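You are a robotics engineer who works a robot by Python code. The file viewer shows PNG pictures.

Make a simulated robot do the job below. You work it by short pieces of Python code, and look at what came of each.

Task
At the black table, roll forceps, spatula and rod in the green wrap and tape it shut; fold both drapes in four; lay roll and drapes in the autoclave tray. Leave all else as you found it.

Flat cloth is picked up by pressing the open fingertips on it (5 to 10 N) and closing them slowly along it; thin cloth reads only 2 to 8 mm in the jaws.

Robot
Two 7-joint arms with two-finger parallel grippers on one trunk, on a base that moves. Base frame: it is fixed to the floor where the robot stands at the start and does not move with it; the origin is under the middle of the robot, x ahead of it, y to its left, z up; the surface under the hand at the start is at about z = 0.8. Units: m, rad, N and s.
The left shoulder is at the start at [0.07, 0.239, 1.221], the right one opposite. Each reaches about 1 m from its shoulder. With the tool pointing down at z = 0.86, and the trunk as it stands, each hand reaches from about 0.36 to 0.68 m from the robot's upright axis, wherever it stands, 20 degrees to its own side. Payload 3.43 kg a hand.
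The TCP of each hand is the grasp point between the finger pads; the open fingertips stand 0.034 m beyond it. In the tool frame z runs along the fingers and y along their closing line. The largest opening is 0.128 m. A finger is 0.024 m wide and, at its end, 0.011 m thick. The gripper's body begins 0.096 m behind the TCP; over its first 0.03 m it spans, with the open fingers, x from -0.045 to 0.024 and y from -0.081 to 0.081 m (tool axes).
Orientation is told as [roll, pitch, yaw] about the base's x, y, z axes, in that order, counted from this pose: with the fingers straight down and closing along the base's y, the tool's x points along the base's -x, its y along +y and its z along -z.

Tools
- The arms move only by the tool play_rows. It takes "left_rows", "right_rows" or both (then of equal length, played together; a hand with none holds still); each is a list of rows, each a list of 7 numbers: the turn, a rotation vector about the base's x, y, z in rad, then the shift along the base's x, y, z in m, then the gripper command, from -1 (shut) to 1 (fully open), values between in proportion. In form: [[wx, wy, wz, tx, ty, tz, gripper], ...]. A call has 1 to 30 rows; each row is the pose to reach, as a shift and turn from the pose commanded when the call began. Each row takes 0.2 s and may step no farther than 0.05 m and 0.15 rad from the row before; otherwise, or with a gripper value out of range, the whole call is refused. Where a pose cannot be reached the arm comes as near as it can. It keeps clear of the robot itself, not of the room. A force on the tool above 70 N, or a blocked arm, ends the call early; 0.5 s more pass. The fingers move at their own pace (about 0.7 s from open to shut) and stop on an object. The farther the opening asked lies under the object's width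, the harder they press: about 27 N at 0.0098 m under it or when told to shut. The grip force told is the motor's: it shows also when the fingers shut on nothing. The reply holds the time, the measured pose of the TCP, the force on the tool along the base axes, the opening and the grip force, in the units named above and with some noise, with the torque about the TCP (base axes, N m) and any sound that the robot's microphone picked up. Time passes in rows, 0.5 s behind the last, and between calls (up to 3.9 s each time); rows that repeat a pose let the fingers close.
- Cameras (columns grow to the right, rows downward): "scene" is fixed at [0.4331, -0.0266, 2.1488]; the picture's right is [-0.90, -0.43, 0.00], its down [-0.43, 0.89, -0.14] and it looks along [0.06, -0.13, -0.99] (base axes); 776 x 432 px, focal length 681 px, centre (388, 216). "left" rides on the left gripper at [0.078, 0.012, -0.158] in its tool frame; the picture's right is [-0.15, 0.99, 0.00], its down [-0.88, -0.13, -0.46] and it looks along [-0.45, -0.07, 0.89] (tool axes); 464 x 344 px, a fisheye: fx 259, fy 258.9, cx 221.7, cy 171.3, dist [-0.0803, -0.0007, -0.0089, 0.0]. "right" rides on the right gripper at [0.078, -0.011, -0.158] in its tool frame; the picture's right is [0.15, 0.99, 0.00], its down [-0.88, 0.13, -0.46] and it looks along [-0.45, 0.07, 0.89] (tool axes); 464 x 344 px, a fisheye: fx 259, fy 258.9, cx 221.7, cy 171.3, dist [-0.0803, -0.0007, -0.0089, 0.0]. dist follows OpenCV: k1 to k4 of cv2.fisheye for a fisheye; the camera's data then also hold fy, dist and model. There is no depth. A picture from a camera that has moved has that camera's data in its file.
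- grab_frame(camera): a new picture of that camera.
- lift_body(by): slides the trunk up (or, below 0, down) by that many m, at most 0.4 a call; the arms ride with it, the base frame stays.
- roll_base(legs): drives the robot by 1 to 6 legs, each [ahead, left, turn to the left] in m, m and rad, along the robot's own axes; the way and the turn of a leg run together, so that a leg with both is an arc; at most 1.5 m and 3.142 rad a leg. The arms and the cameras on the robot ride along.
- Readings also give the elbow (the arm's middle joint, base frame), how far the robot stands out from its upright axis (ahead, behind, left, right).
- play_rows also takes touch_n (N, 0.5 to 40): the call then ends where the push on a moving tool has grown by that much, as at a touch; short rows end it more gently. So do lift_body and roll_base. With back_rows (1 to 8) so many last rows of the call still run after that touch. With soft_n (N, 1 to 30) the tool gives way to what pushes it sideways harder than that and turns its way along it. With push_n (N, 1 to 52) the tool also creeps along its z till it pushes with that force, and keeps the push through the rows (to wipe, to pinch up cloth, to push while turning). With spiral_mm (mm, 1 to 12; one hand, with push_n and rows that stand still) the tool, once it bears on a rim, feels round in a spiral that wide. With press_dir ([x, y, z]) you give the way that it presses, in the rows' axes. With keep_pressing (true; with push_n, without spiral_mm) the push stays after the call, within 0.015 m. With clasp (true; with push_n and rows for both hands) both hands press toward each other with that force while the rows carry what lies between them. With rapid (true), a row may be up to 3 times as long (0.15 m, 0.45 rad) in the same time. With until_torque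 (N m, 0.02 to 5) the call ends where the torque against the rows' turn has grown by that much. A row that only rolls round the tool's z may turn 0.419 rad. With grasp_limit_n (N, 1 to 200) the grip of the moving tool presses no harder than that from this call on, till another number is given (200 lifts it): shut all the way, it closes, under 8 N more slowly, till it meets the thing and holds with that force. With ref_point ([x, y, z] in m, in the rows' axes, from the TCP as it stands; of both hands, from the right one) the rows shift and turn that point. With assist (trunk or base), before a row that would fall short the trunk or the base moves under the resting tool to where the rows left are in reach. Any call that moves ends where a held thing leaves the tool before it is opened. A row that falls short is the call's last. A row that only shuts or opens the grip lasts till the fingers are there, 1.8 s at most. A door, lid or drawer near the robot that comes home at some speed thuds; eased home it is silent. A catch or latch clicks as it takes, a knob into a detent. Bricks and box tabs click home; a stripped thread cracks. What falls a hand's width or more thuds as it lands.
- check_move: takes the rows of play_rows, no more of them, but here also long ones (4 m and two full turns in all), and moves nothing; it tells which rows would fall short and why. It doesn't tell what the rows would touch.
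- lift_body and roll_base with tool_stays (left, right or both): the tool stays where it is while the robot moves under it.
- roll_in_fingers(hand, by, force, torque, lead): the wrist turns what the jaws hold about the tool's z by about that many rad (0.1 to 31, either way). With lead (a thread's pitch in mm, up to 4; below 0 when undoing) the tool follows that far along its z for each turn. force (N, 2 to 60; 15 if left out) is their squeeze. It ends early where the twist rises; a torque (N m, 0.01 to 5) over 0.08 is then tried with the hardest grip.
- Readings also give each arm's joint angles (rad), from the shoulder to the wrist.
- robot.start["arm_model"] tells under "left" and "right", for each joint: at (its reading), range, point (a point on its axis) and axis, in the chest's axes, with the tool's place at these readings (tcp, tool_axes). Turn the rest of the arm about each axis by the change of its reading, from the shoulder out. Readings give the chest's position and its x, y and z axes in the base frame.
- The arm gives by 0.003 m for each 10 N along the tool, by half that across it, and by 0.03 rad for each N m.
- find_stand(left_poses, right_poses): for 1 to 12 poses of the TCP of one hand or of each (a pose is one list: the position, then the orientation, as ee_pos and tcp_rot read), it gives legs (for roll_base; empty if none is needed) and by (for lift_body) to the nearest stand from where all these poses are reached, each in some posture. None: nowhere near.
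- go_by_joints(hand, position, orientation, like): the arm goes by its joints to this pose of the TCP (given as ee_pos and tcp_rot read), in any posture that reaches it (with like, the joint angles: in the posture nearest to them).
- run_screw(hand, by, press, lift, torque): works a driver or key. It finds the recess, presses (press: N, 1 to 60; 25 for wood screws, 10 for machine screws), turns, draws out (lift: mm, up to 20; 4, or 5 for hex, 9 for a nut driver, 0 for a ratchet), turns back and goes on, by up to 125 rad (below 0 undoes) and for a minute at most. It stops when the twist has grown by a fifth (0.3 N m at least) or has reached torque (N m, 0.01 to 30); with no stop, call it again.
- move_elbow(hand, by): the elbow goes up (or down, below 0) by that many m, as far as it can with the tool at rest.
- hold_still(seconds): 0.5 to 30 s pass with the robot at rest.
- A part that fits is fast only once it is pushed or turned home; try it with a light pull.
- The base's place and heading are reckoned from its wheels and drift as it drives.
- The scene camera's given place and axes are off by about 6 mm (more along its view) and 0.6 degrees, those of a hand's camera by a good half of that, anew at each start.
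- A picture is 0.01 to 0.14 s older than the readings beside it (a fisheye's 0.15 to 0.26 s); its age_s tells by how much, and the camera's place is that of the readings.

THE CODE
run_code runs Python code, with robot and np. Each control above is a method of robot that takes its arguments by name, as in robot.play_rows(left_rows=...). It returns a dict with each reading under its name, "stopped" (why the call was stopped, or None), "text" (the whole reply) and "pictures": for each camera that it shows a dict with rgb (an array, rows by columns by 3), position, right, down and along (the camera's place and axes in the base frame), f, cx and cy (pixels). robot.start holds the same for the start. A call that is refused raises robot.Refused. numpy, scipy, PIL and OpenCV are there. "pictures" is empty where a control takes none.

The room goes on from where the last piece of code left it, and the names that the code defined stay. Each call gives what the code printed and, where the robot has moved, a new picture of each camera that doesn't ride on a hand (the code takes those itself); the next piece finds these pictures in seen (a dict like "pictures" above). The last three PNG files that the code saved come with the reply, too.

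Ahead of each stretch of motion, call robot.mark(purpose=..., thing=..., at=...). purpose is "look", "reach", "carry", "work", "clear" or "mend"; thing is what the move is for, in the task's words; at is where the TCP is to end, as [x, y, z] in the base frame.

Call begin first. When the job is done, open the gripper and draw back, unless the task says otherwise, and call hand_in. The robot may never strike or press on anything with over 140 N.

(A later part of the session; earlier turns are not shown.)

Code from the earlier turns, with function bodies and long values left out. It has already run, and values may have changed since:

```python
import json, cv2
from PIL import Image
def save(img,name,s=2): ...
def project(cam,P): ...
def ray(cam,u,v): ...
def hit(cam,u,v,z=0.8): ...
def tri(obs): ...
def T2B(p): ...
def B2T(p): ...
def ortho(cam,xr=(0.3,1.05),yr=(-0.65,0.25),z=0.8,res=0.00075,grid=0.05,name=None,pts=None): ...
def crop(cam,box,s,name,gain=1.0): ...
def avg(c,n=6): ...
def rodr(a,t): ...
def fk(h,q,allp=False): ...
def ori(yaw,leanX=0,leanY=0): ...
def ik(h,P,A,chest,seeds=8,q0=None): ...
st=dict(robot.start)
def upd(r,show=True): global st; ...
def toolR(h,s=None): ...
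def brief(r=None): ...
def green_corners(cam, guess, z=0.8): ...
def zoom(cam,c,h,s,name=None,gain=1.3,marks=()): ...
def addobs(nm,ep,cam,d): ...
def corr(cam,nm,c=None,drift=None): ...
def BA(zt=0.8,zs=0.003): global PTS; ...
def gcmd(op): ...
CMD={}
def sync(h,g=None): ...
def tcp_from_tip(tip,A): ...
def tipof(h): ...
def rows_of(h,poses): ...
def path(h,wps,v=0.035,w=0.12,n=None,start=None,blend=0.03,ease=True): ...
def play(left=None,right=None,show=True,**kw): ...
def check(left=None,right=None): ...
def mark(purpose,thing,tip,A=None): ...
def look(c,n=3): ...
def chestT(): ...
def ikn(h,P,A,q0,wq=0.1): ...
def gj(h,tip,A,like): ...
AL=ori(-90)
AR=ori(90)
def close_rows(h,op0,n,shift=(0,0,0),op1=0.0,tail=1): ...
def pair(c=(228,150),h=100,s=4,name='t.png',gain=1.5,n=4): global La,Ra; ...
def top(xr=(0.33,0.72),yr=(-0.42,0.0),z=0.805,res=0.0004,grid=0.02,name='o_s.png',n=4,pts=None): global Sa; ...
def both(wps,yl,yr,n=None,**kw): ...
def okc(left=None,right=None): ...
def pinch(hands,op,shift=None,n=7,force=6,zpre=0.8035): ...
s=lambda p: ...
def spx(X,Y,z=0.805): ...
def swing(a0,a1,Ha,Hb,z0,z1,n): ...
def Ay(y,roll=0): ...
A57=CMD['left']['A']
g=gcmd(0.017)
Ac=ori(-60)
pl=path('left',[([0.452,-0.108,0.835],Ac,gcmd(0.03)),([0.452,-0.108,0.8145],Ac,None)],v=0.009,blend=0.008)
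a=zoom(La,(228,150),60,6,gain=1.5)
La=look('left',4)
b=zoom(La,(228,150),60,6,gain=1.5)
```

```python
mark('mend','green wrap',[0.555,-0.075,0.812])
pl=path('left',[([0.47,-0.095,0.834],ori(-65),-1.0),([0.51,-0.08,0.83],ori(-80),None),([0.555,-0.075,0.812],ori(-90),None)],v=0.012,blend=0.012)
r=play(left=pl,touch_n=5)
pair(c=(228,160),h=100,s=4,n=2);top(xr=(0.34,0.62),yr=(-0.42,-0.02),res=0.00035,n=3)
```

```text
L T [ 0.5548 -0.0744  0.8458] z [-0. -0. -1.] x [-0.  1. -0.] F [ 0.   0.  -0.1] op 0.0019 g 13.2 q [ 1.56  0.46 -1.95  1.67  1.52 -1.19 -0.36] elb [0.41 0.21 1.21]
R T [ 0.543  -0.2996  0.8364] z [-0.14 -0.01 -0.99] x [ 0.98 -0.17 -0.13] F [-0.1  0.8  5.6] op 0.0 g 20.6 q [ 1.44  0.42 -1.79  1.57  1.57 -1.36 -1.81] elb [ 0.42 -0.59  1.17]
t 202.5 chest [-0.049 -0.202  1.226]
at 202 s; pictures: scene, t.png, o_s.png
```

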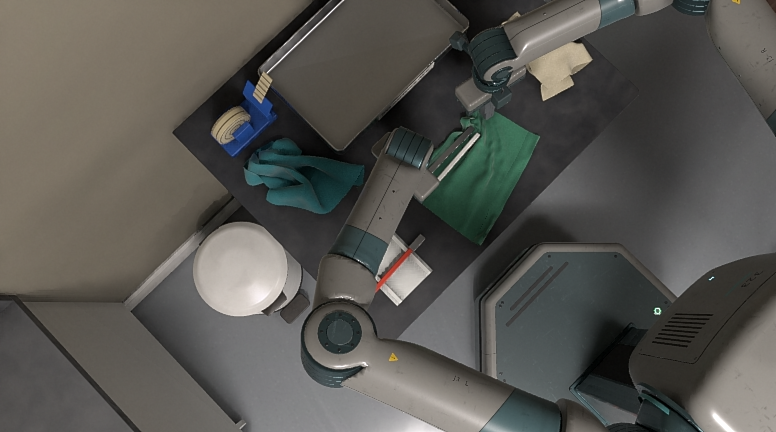

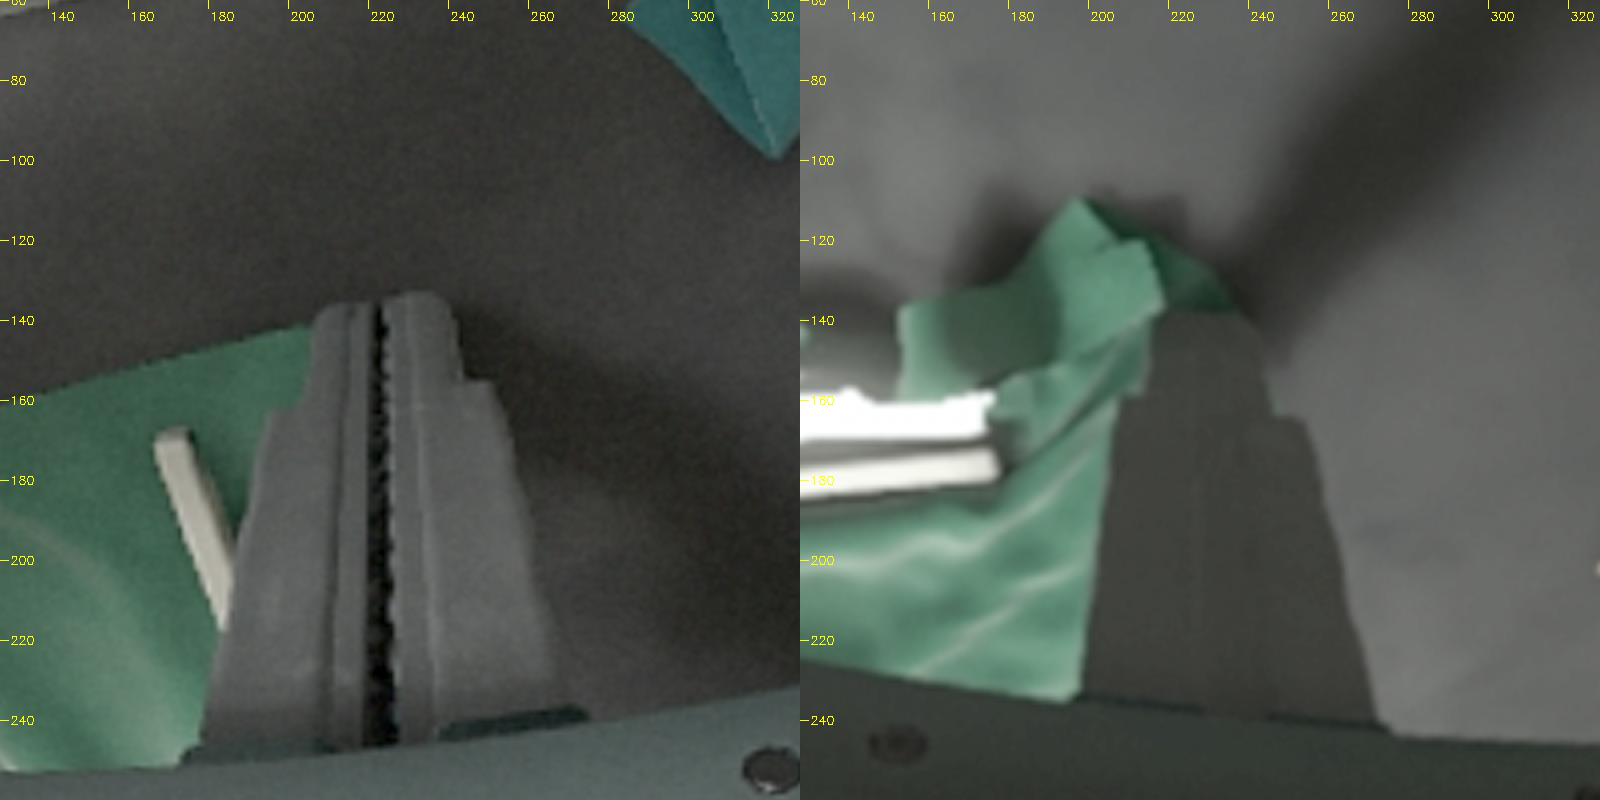

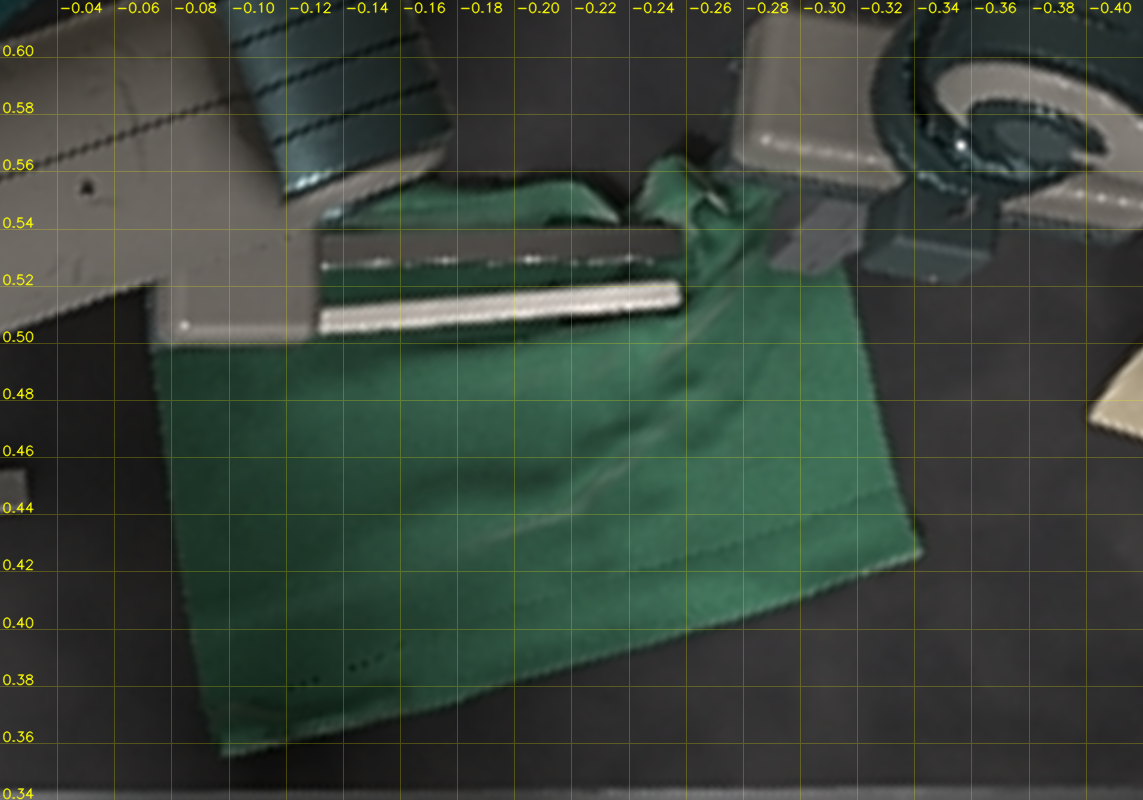

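```python
mark('mend','forceps',[0.534,-0.22,0.835])
sync('right')
pr=path('right',[([0.538,-0.299,0.835],ori(160,5),gcmd(0.012)),([0.535,-0.235,0.845],ori(100),gcmd(0.03)),([0.534,-0.222,0.838],ori(90),None)],v=0.03,blend=0.012)
if okc(right=pr): r=play(right=pr)
Ra=look('right',6);zoom(Ra,(228,140),70,8,'r.png',gain=1.3);La=look('left',6);zoom(La,(228,180),70,8,'l.png',gain=1.5)
```

```text
check: every row is in reach
L T [ 0.5551 -0.0741  0.8458] z [ 0.  0. -1.] x [-0.  1.  0.] F [ 0.2 -0.2  0.2] op 0.0019 g 12.9 q [ 1.56  0.47 -1.95  1.67  1.52 -1.19 -0.36] elb [0.41 0.21 1.21]
R T [ 0.5337 -0.2228  0.8698] z [-0.  0. -1.] x [ 0. -1. -0.] F [ 0.5  0.1 -0.1] op 0.0308 g 0.0 q [ 1.48  0.32 -1.76  1.67  1.45 -1.36 -0.19] elb [ 0.43 -0.54  1.18]
t 205.8 chest [-0.048 -0.202  1.226]
at 206 s; pictures: scene, r.png, l.png
```

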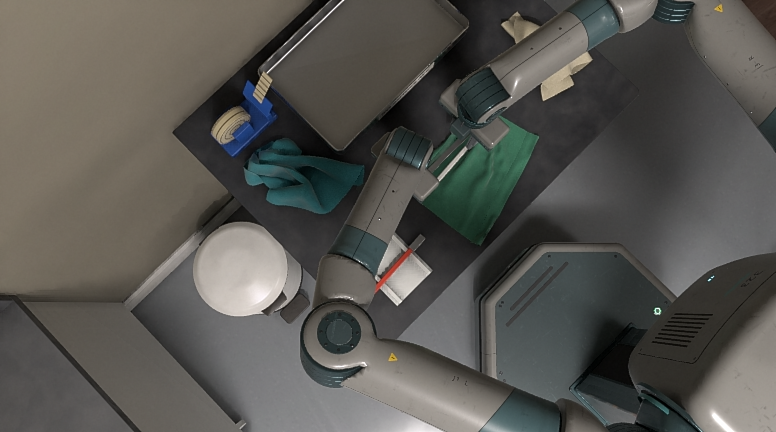

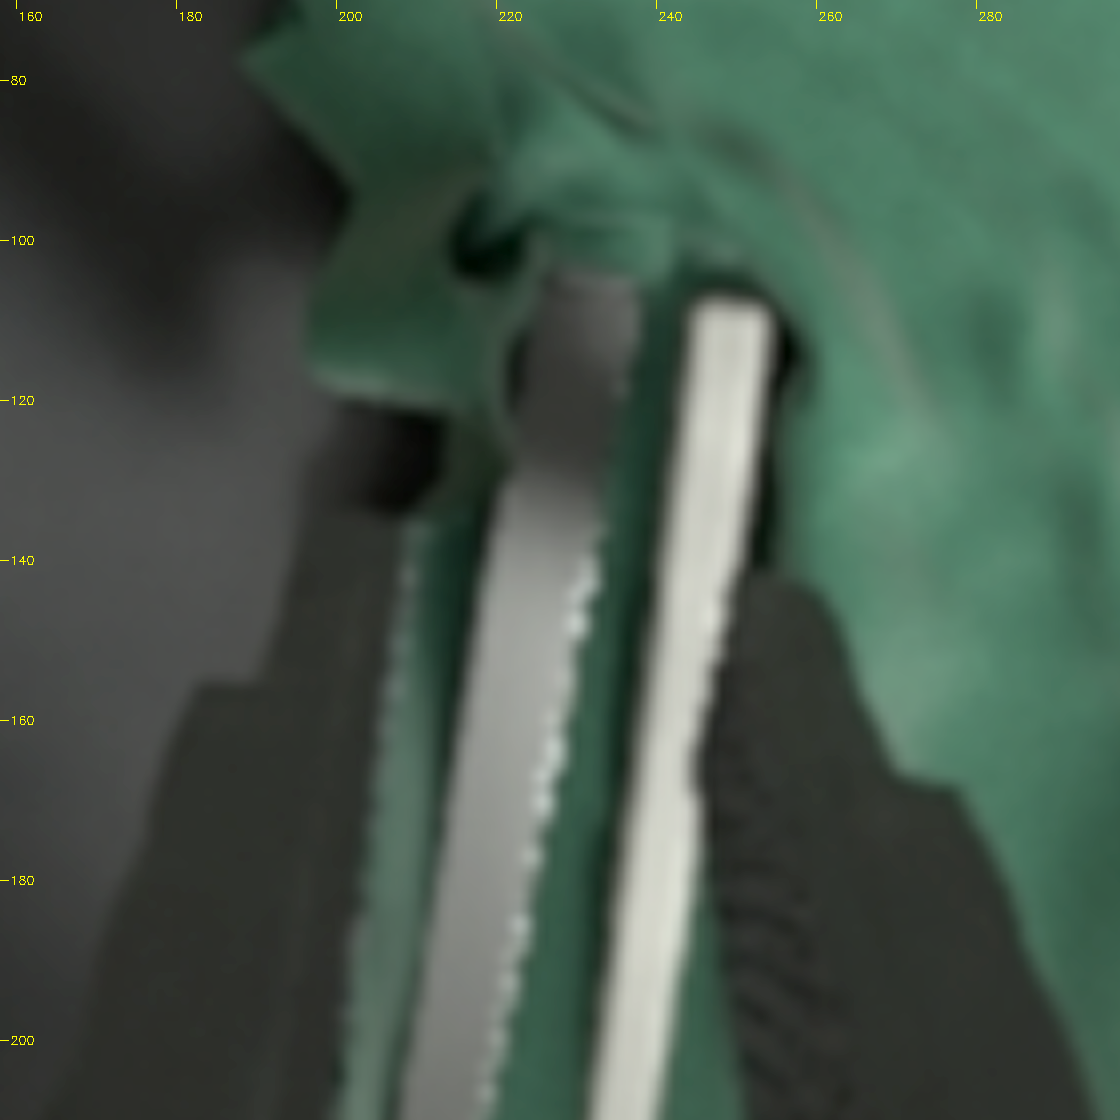

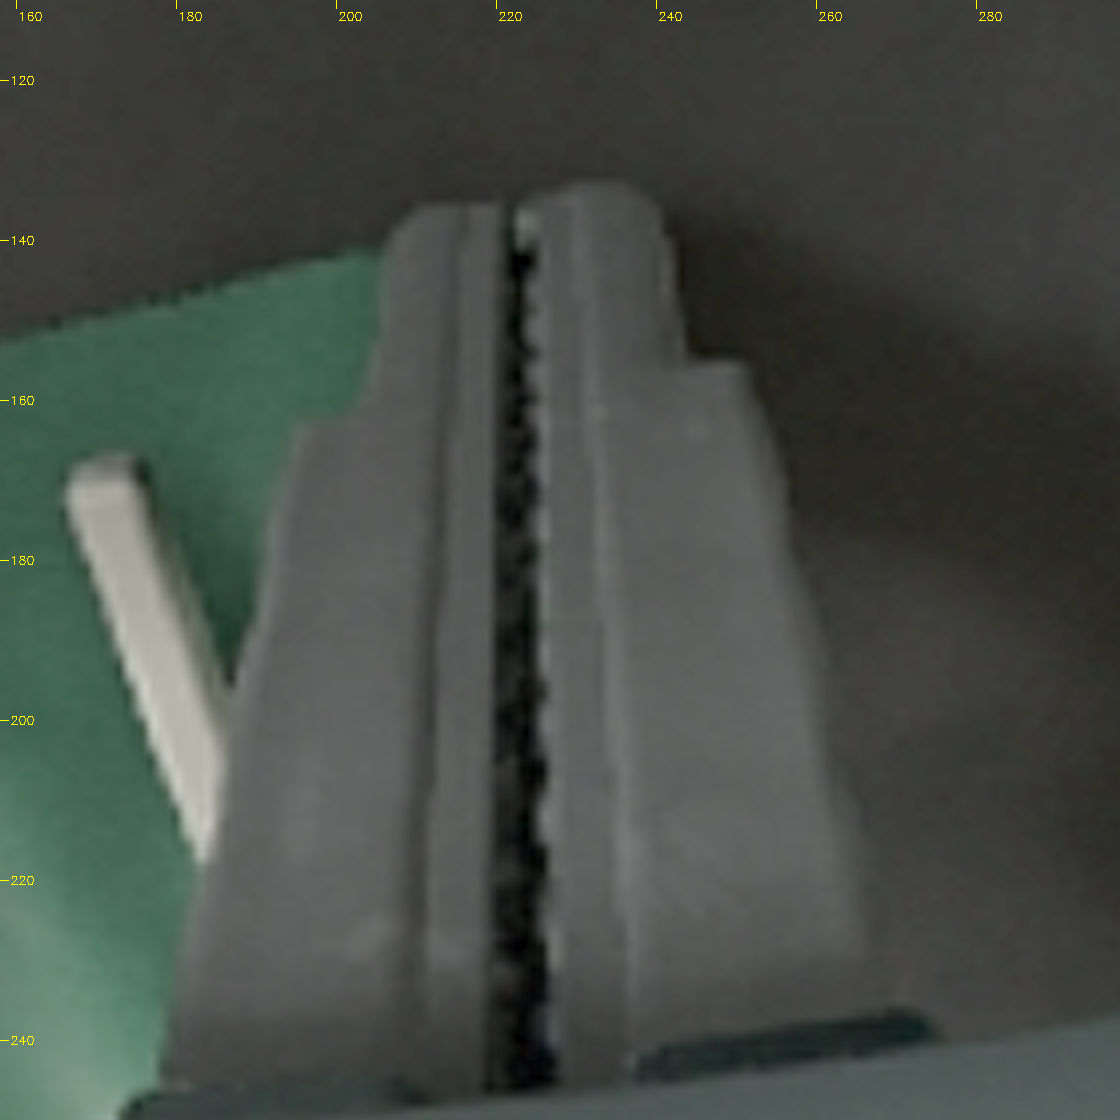

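```python
for nm,u,v,z in[('f far',217.5,150,.8135),('f near',231,150,.8135),('f far',210,200,.8135),('f near',220.5,200,.8135),('rod far',240,150,.807),('rod near',249.5,145,.807),('ftip',232,104,.8135)]: print(nm,B2T(hit(Ra,u,v,z)).round(4))
xn=B2T(hit(Ra,230,157,.8135))[0];xf=B2T(hit(Ra,216.5,157,.8135))[0]
xc=xn-0.001+0.010
mark('mend','forceps',[xc,-0.215,0.808])
pr=path('right',[([xc,-0.215,0.822],ori(90),gcmd(0.020)),([xc,-0.215,0.8085],ori(90),None)],v=0.005,blend=0.003)
if okc(right=pr):
    r=play(right=pr)
    r=play(right=close_rows('right',0.02,2,((xn+xf)/2-xc,0,0),tail=1))
Ra=look('right',3);zoom(Ra,(228,140),70,8,'r.png',gain=1.3);
```

```text
f far [ 0.5405 -0.2137  0.8135]
f near [ 0.5285 -0.2155  0.8135]
f far [ 0.5402 -0.1594  0.8135]
f near [ 0.5299 -0.161   0.8135]
rod far [ 0.5196 -0.2142  0.807 ]
rod near [ 0.5118 -0.2205  0.807 ]
ftip [ 0.5346 -0.2575  0.8135]
check: every row is in reach
L T [ 0.5549 -0.0741  0.8462] z [ 0.  0. -1.] x [-0.  1.  0.] F [-0.2  0.2  0.2] op 0.0019 g 13.3 q [ 1.56  0.47 -1.95  1.67  1.52 -1.19 -0.36] elb [0.41 0.21 1.21]
R T [ 0.5373 -0.2151  0.8433] z [-0.  0. -1.] x [ 0. -1. -0.] F [0.6 0.1 6.5] op 0.0198 g 0.1 q [ 1.43  0.29 -1.77  1.61  1.42 -1.34 -0.21] elb [ 0.43 -0.53  1.16]
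t 207.6 chest [-0.049 -0.202  1.226]
L T [ 0.5551 -0.0739  0.8457] z [ 0.  0. -1.] x [-0.  1.  0.] F [-0.2 -0.2  0.1] op 0.0019 g 13.0 q [ 1.56  0.47 -1.95  1.67  1.52 -1.19 -0.36] elb [0.41 0.21 1.21]
R T [ 0.5351 -0.2144  0.8433] z [-0.  0. -1.] x [ 0. -1. -0.] F [1.6 0.5 7.2] op 0.0099 g 27.0 q [ 1.43  0.29 -1.77  1.62  1.42 -1.34 -0.2 ] elb [ 0.43 -0.53  1.16]
t 208.4 chest [-0.049 -0.202  1.226]
at 208 s; pictures: scene, r.png
```

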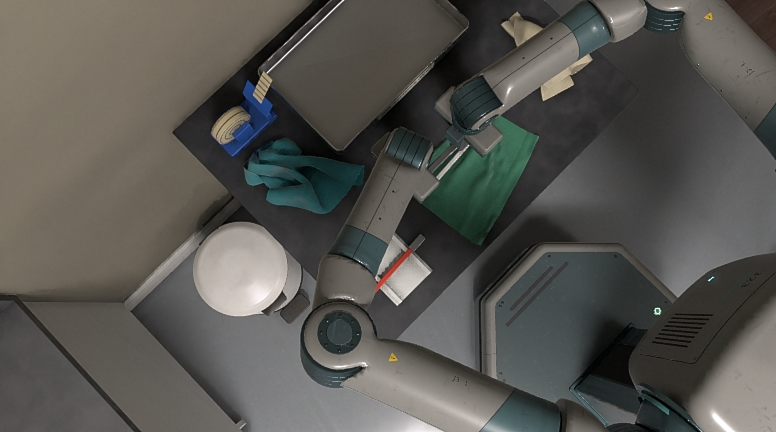

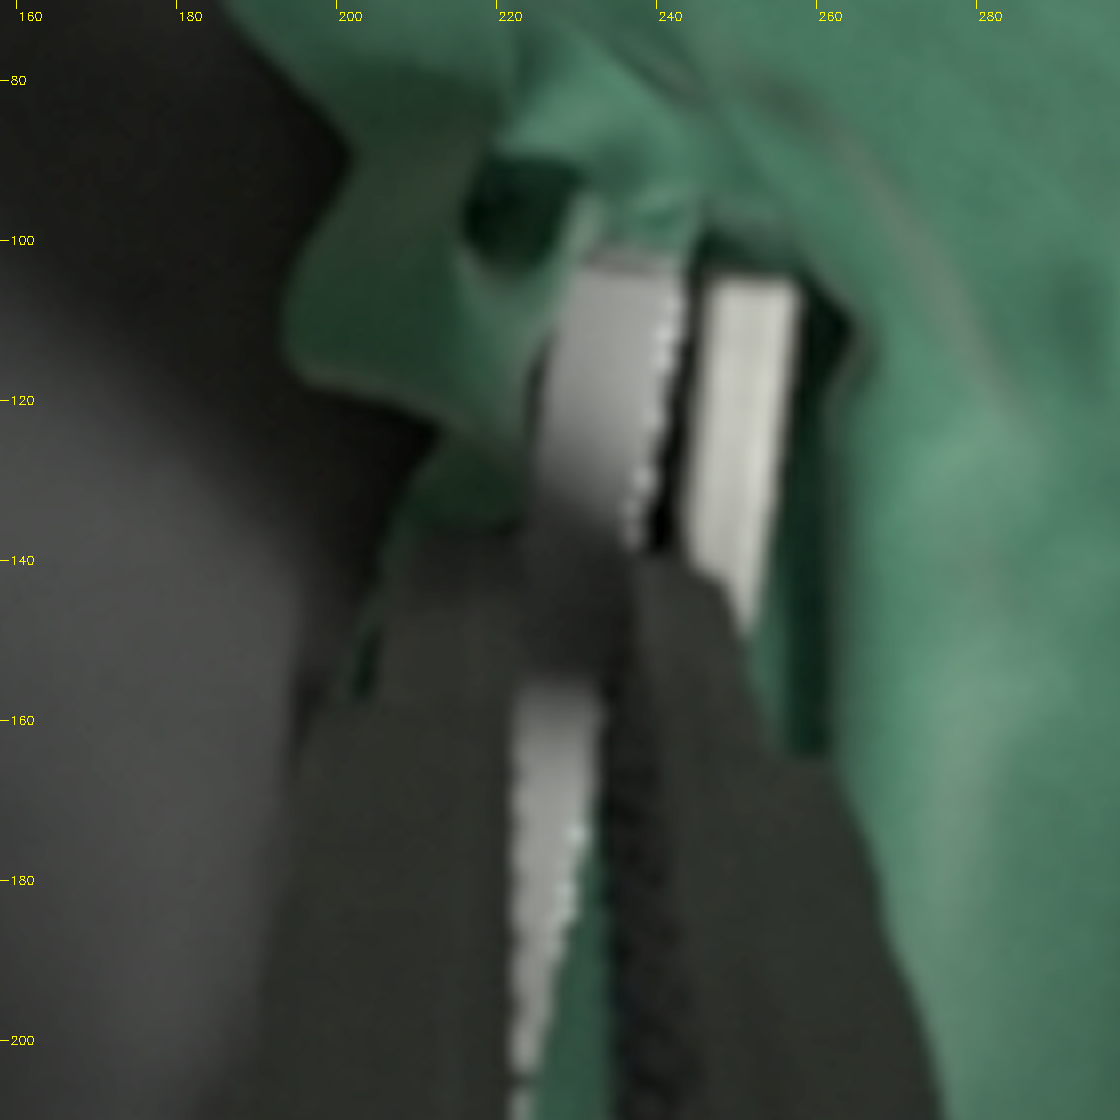

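```python
sync('right')
mark('mend','forceps',[0.54,-0.25,0.832])
pr=path('right',[([0.537,-0.218,0.822],ori(90),-1.0),([0.54,-0.25,0.83],ori(90),None)],v=0.006,blend=0.005)
r=play(right=pr)
pair(c=(228,150),h=100,s=4,n=3);top(xr=(0.34,0.62),yr=(-0.42,-0.02),res=0.00035,n=3)
```

```text
L T [ 0.5551 -0.0739  0.8457] z [ 0. -0. -1.] x [-0.  1. -0.] F [0.  0.2 0.1] op 0.0019 g 12.8 q [ 1.56  0.47 -1.95  1.67  1.52 -1.19 -0.36] elb [0.41 0.21 1.21]
R T [ 0.5386 -0.2513  0.8609] z [ 0. -0. -1.] x [ 0. -1.  0.] F [ 0.4  0.8 -0.3] op 0.0099 g 26.8 q [ 1.46  0.37 -1.75  1.68  1.43 -1.36 -0.23] elb [ 0.43 -0.56  1.17]
t 210.9 chest [-0.048 -0.202  1.226]
at 211 s; pictures: scene, t.png, o_s.png
```

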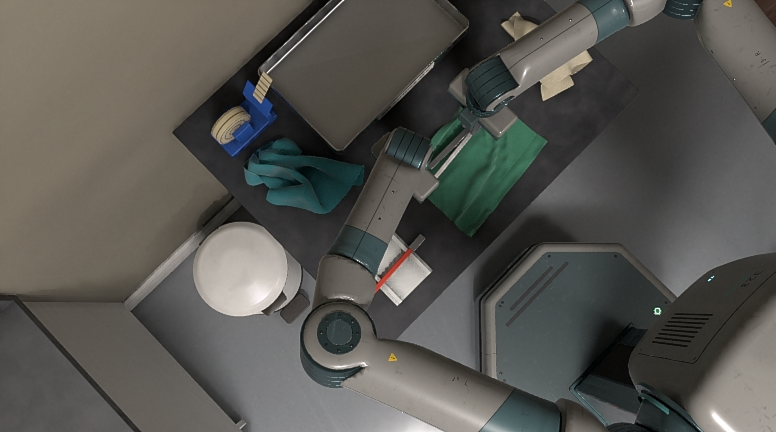

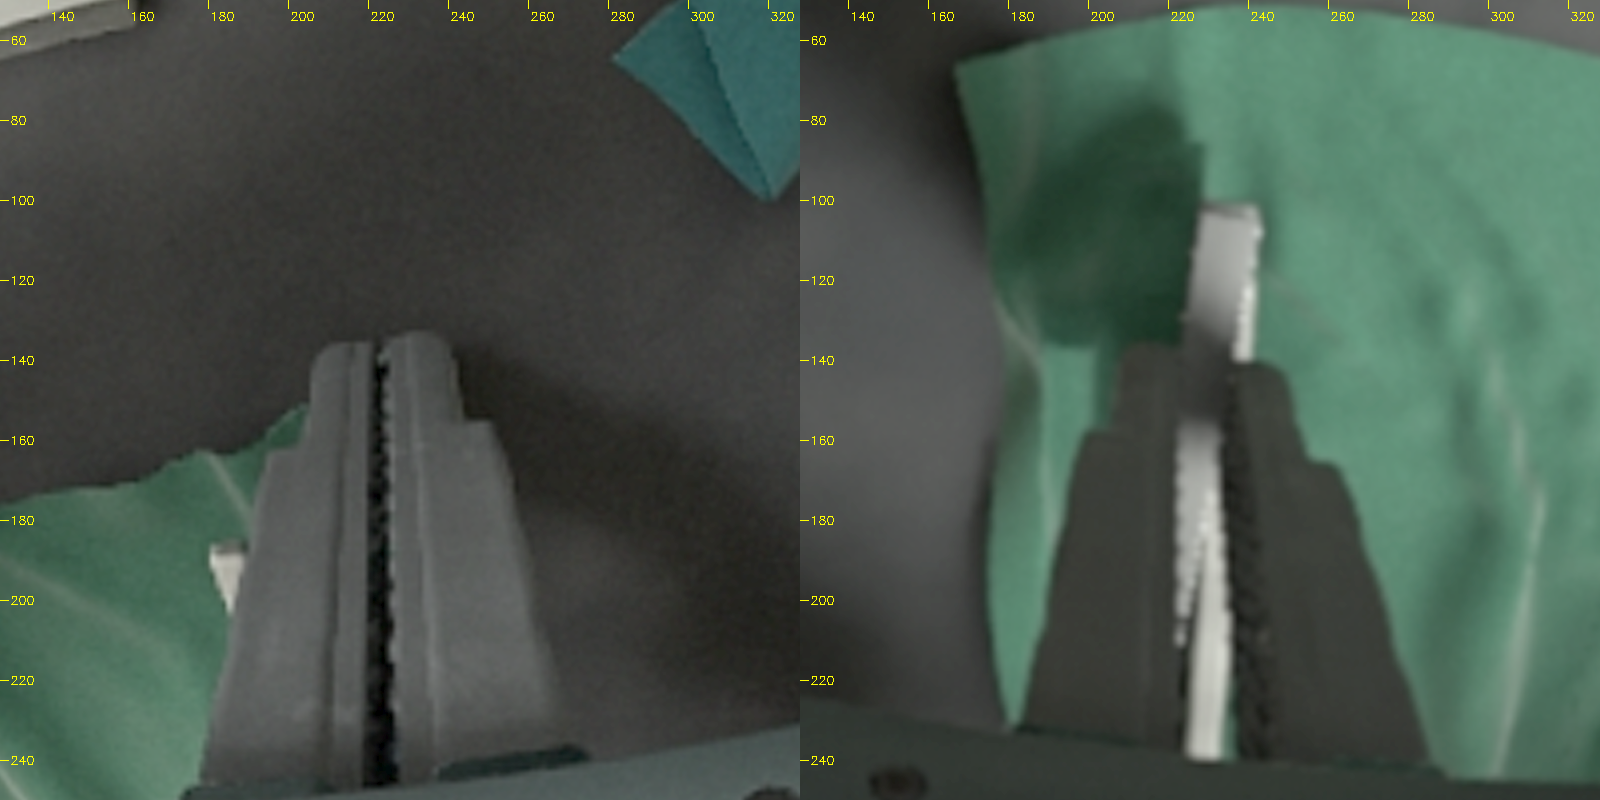

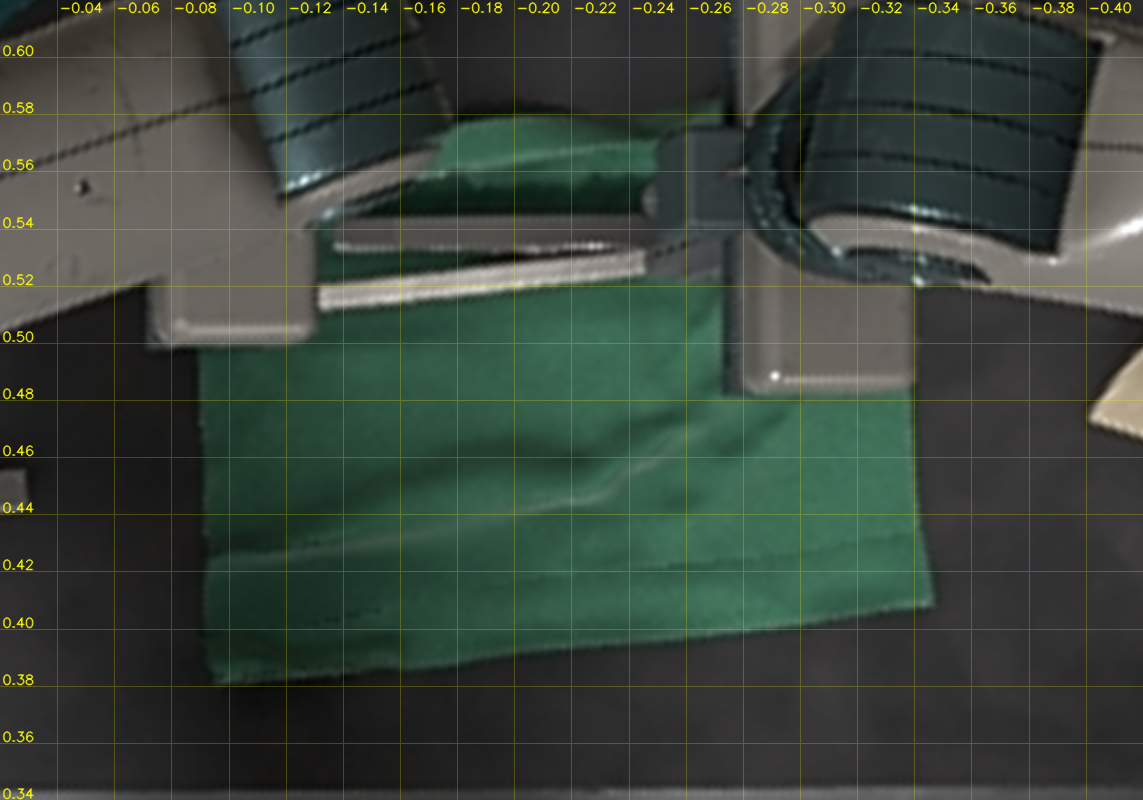

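```python
mark('mend','forceps',[0.50,-0.42,0.90])
pr=path('right',[([0.54,-0.25,0.87],ori(90),-1.0)],v=0.012,blend=0.0)
r=play(right=pr,show=False)
Ra=look('right',3);zoom(Ra,(228,150),100,5,'r.png',gain=1.3);
top(xr=(0.34,0.66),yr=(-0.42,-0.02),res=0.00035,n=3);brief()
```

```text
L T [ 0.5551 -0.0741  0.8459] z [ 0.  0. -1.] x [-0.  1.  0.] F [ 0.3 -0.1  0.2] op 0.0019 g 13.2 q [ 1.56  0.47 -1.95  1.67  1.52 -1.19 -0.36] elb [0.41 0.21 1.21]
R T [ 0.5388 -0.2505  0.9011] z [ 0. -0. -1.] x [ 0. -1.  0.] F [ 0.5  0.4 -0.7] op 0.0099 g 27.7 q [ 1.52  0.38 -1.73  1.71  1.49 -1.4  -0.22] elb [ 0.43 -0.57  1.2 ]
t 212.4 chest [-0.048 -0.202  1.226]
at 212 s; pictures: scene, r.png, o_s.png
```

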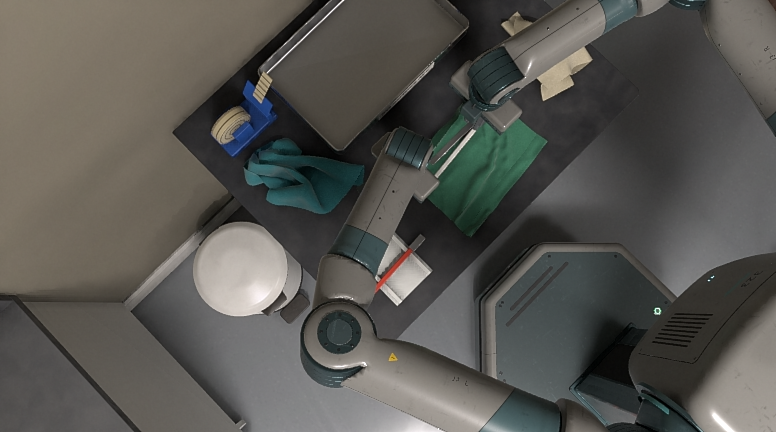

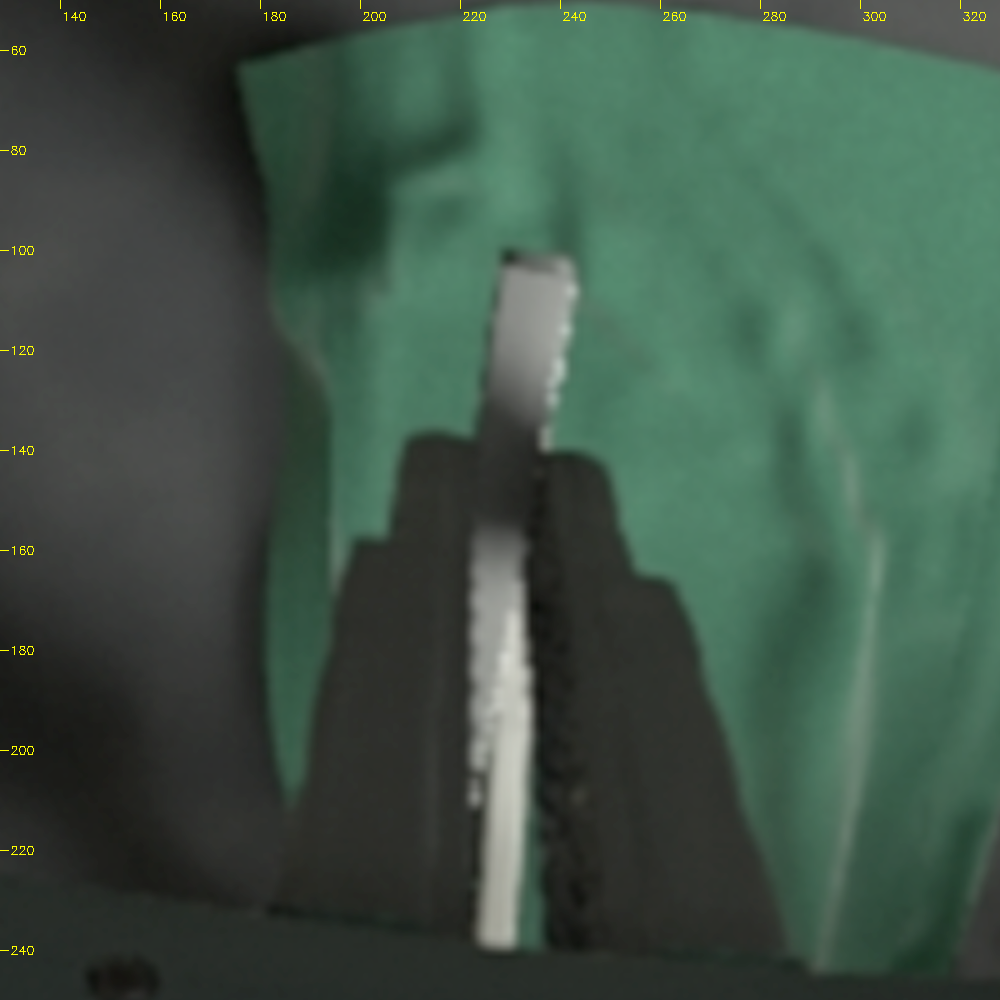

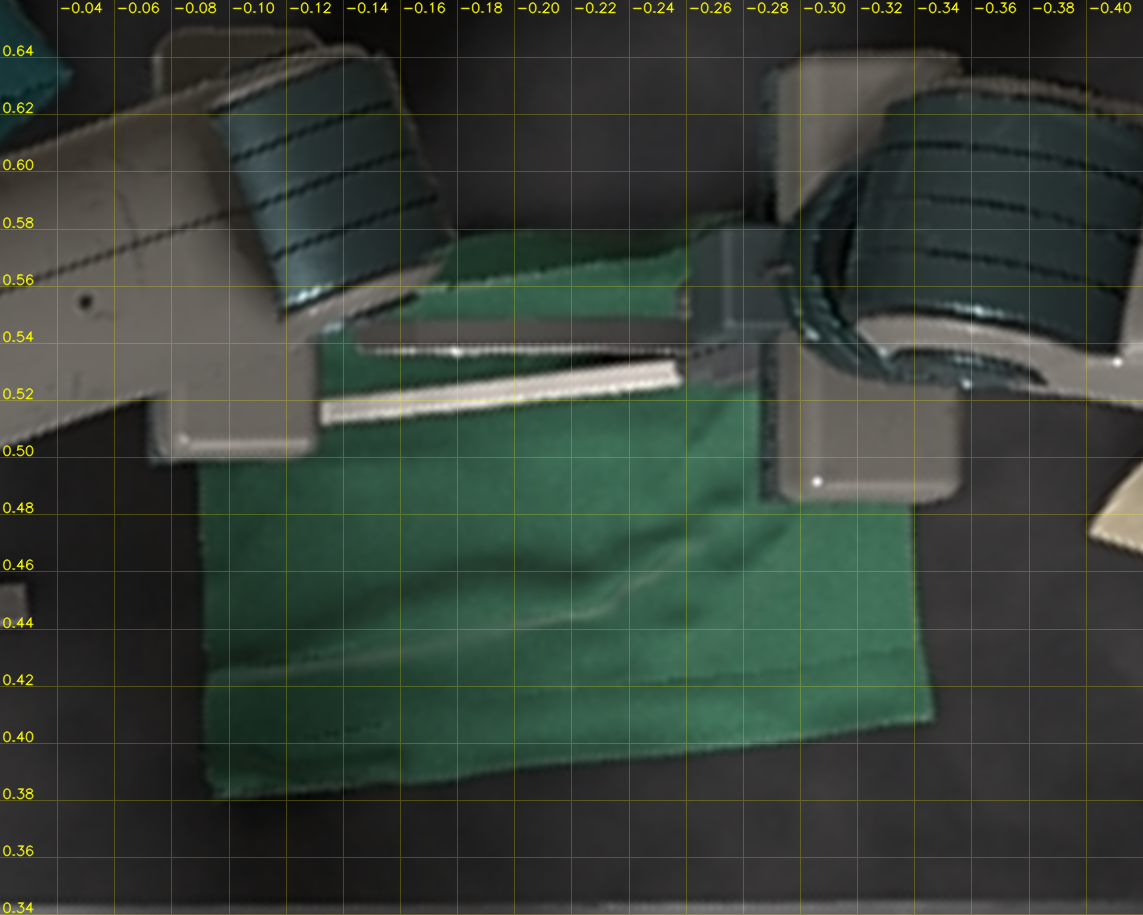

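```python
mark('mend','forceps',[0.39,-0.49,0.808])
pr=path('right',[([0.40,-0.49,0.875],ori(90),-1.0),([0.39,-0.49,0.84],None,None),([0.39,-0.49,0.8085],None,None)],v=0.028,blend=0.012)
pr+=[(pr[-1][0],AR,gcmd(0.022))]*2
if okc(right=pr):
    r=play(right=pr,show=False)
    mark('mend','rod',[0.528,-0.235,0.83])
    pr=path('right',[([0.39,-0.49,0.865],AR,None),([0.527,-0.235,0.865],ori(96),gcmd(0.024)),([0.527,-0.235,0.83],None,None)],v=0.032,blend=0.02)
    if okc(right=pr): r=play(right=pr)
Ra=look('right',3);ortho(Ra,(0.46,0.62),(-0.36,-0.16),0.807,0.0002,grid=0.01,name='r.png');
```

```text
check: every row is in reach
check: every row is in reach
L T [ 0.5551 -0.074   0.8458] z [ 0.  0. -1.] x [-0.  1.  0.] F [-0.1  0.3  0.4] op 0.0019 g 13.1 q [ 1.56  0.47 -1.95  1.67  1.52 -1.19 -0.36] elb [0.41 0.21 1.21]
R T [ 0.526  -0.2356  0.8606] z [ 0. -0. -1.] x [ 0.1  -0.99  0.  ] F [0.5 0.4 0.3] op 0.0251 g 0.1 q [ 1.46  0.34 -1.77  1.7   1.43 -1.36 -0.28] elb [ 0.43 -0.55  1.18]
t 219.8 chest [-0.048 -0.202  1.226]
at 220 s; pictures: scene, r.png
```

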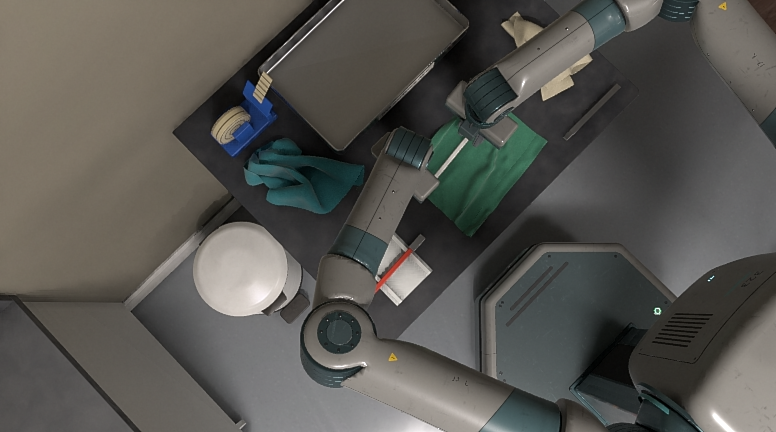

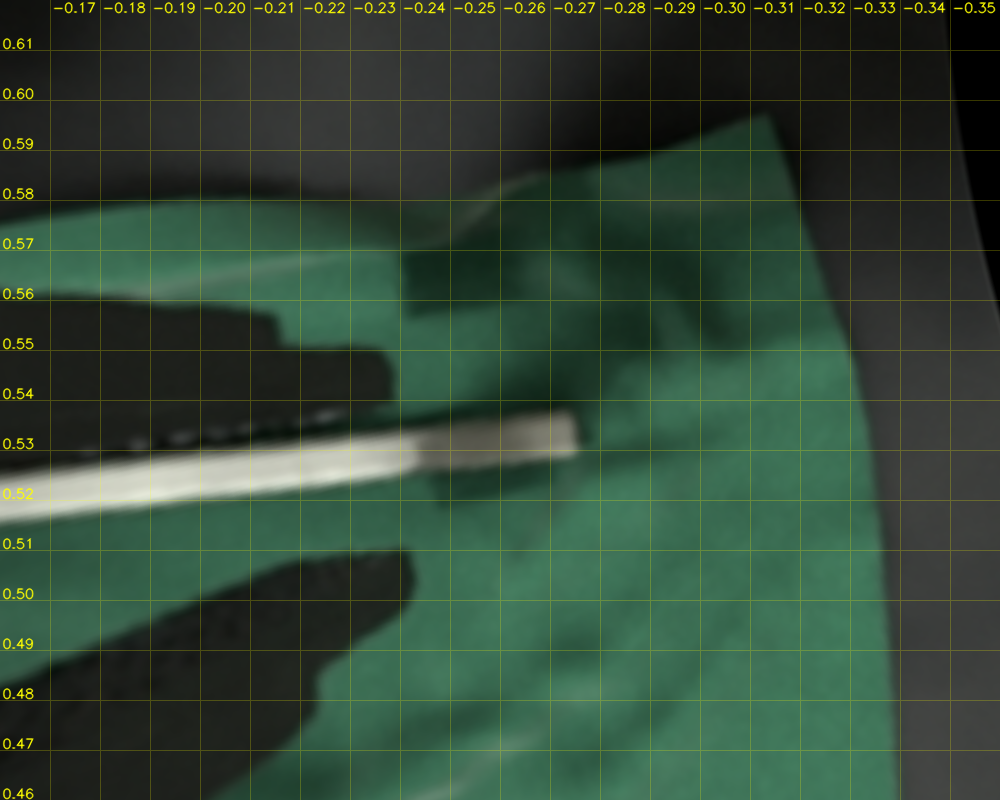

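```python
mark('mend','rod',[0.425,-0.50,0.805])
pr=path('right',[([0.529,-0.235,0.8060],ori(96),gcmd(0.02))],v=0.008,blend=0)
pr+=[pr[-1],(pr[-1][0],pr[-1][1],-1.0)]
r=play(right=pr)
if st['right_opening']>0.006:
    pr=path('right',[([0.529,-0.235,0.86],None,-1.0),([0.425,-0.495,0.86],AR,None),([0.425,-0.495,0.8052],None,None)],v=0.028,blend=0.02)
    pr+=[(pr[-1][0],AR,gcmd(0.017))]*2
    r=play(right=pr,show=False)
    mark('mend','green wrap',[0.578,-0.305,0.83])
    pr=path('right',[([0.425,-0.495,0.865],AR,None),([0.578,-0.305,0.865],ori(100),gcmd(0.026)),([0.578,-0.305,0.835],None,None)],v=0.032,blend=0.02)
    r=play(right=pr)
Ra=look('right',3);ortho(Ra,(0.50,0.64),(-0.38,-0.20),0.804,0.0002,grid=0.01,name='r.png');top(xr=(0.34,0.66),yr=(-0.56,-0.02),res=0.0005,n=3)
```

```text
L T [ 0.5551 -0.0741  0.8459] z [ 0.  0. -1.] x [-0.  1.  0.] F [-0.1 -0.   0.3] op 0.0019 g 13.1 q [ 1.56  0.47 -1.95  1.67  1.52 -1.19 -0.36] elb [0.41 0.21 1.21]
R T [ 0.5278 -0.2357  0.8366] z [ 0.  0. -1.] x [ 0.1  -0.99 -0.  ] F [0.1 0.3 0.6] op 0.008 g 26.6 q [ 1.43  0.34 -1.78  1.67  1.4  -1.33 -0.3 ] elb [ 0.43 -0.55  1.16]
t 221.4 chest [-0.048 -0.202  1.226]
L T [ 0.555  -0.0744  0.8458] z [ 0.  0. -1.] x [-0.  1.  0.] F [ 0.1 -0.3  0.6] op 0.0019 g 13.3 q [ 1.56  0.47 -1.95  1.67  1.52 -1.19 -0.35] elb [0.41 0.21 1.21]
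R T [ 0.5771 -0.306   0.8665] z [ 0.  0. -1.] x [ 0.18 -0.98 -0.  ] F [0.3 0.6 0.4] op 0.0258 g 0.1 q [ 1.49  0.45 -1.77  1.61  1.48 -1.34 -0.56] elb [ 0.42 -0.6   1.19]
t 228.9 chest [-0.048 -0.202  1.226]
at 229 s; pictures: scene, r.png, o_s.png
```

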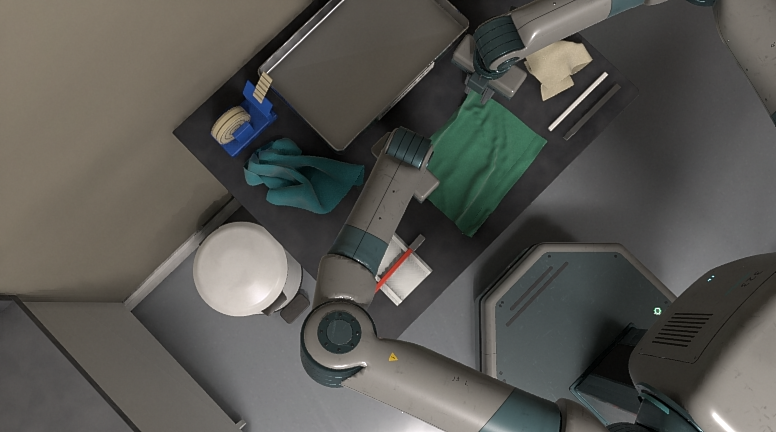

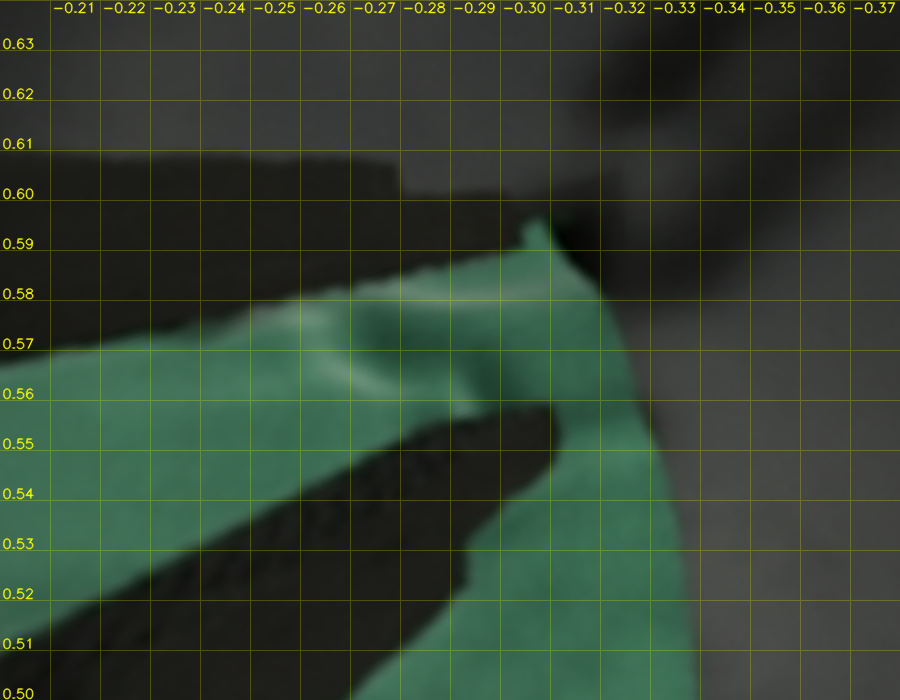

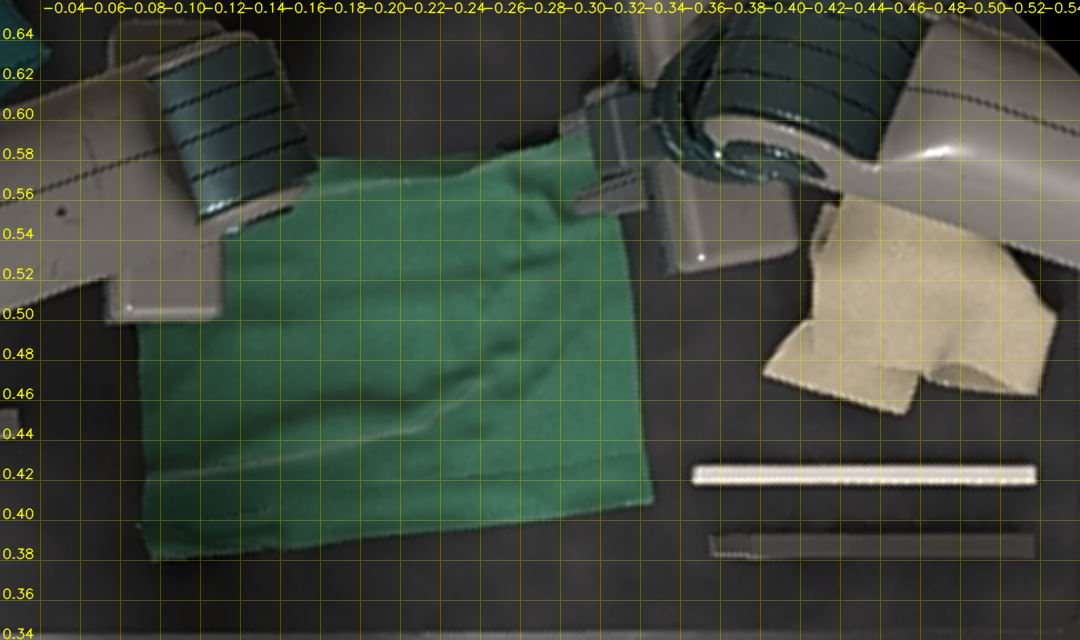

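```python
mark('mend','green wrap',[0.585,-0.305,0.801])
pr=path('right',[([0.5855,-0.305,0.825],ori(103),gcmd(0.027)),([0.5855,-0.305,0.8045],ori(103),None)],v=0.008,blend=0.004)
r=play(right=pr,show=False)
r=pinch(['right'],0.027,n=6,force=4)
Ra=look('right',3);zoom(Ra,(228,150),70,6,'r.png',gain=1.3);
```

```text
pressed {'right': (array([ 0.5846, -0.3055,  0.8011]), [0.7, -0.1, 3.9])}
L T [ 0.5551 -0.0742  0.8459] z [ 0.  0. -1.] x [-0.  1.  0.] F [ 0.  -0.1  0.4] op 0.0019 g 13.1 q [ 1.56  0.47 -1.95  1.67  1.52 -1.19 -0.36] elb [0.41 0.21 1.21]
R T [ 0.5847 -0.3059  0.8352] z [ 0. -0. -1.] x [ 0.22 -0.98  0.  ] F [0.3 0.4 3.2] op 0.0023 g 27.5 q [ 1.44  0.43 -1.78  1.54  1.44 -1.31 -0.64] elb [ 0.42 -0.59  1.17]
t 244.2 chest [-0.048 -0.202  1.226]
at 244 s; pictures: scene, r.png
```

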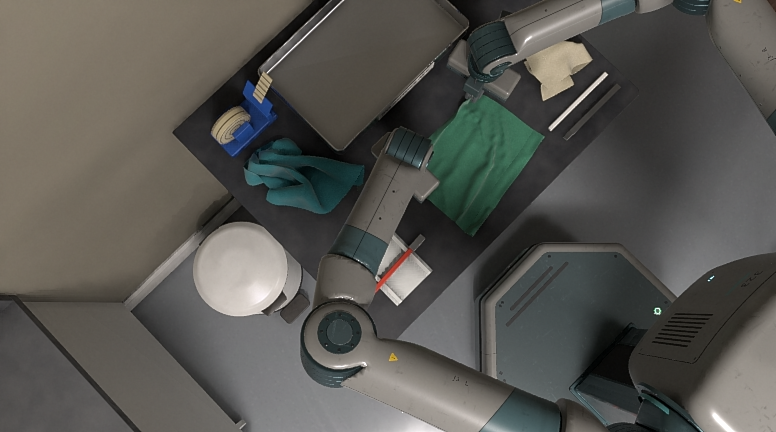

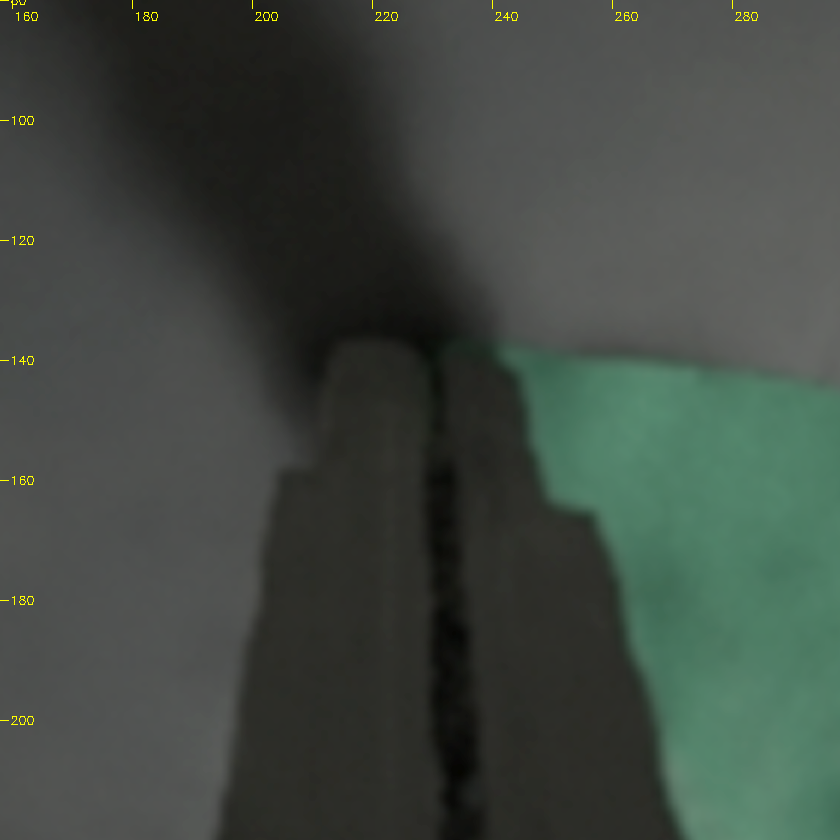

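```python
mark('mend','green wrap',[0.47,-0.10,1.07])
pl=path('left',[([0.56,-0.085,0.86],AL,-1.0),([0.50,-0.10,1.0],None,None),([0.47,-0.10,1.07],None,None)],v=0.03,blend=0.03)
pr=path('right',[([0.575,-0.319,0.86],AR,-1.0),([0.50,-0.335,1.0],None,None),([0.47,-0.335,1.07],None,None)],n=len(pl),v=0.03,blend=0.03)
if okc(pl,pr): r=play(left=pl,right=pr)
La=look('left',2);Ra=look('right',2)
Image.fromarray(np.hstack([cv2.resize(c['rgb'],None,fx=1.8,fy=1.8,interpolation=cv2.INTER_CUBIC) for c in(La,Ra)])).save('t.png')
Sa=look('scene',3);crop(Sa,(330,0,650,240),4,'c1.png',1.2)
```

```text
check: every row is in reach
L T [ 0.4705 -0.0993  1.1034] z [ 0.  0. -1.] x [-0.  1.  0.] F [-0.1 -0.1 -0.4] op 0.0019 g 13.3 q [ 1.96  0.52 -1.75  1.96  1.88 -1.46 -0.18] elb [0.37 0.23 1.37]
R T [ 0.4699 -0.3351  1.1039] z [ 0.  0. -1.] x [ 0. -1. -0.] F [ 0.3  0.5 -0.1] op 0.0023 g 27.2 q [ 1.83  0.62 -1.57  2.01  1.82 -1.61 -0.18] elb [ 0.37 -0.66  1.32]
t 247.2 chest [-0.049 -0.203  1.226]
at 249 s; pictures: scene, t.png, c1.png
```

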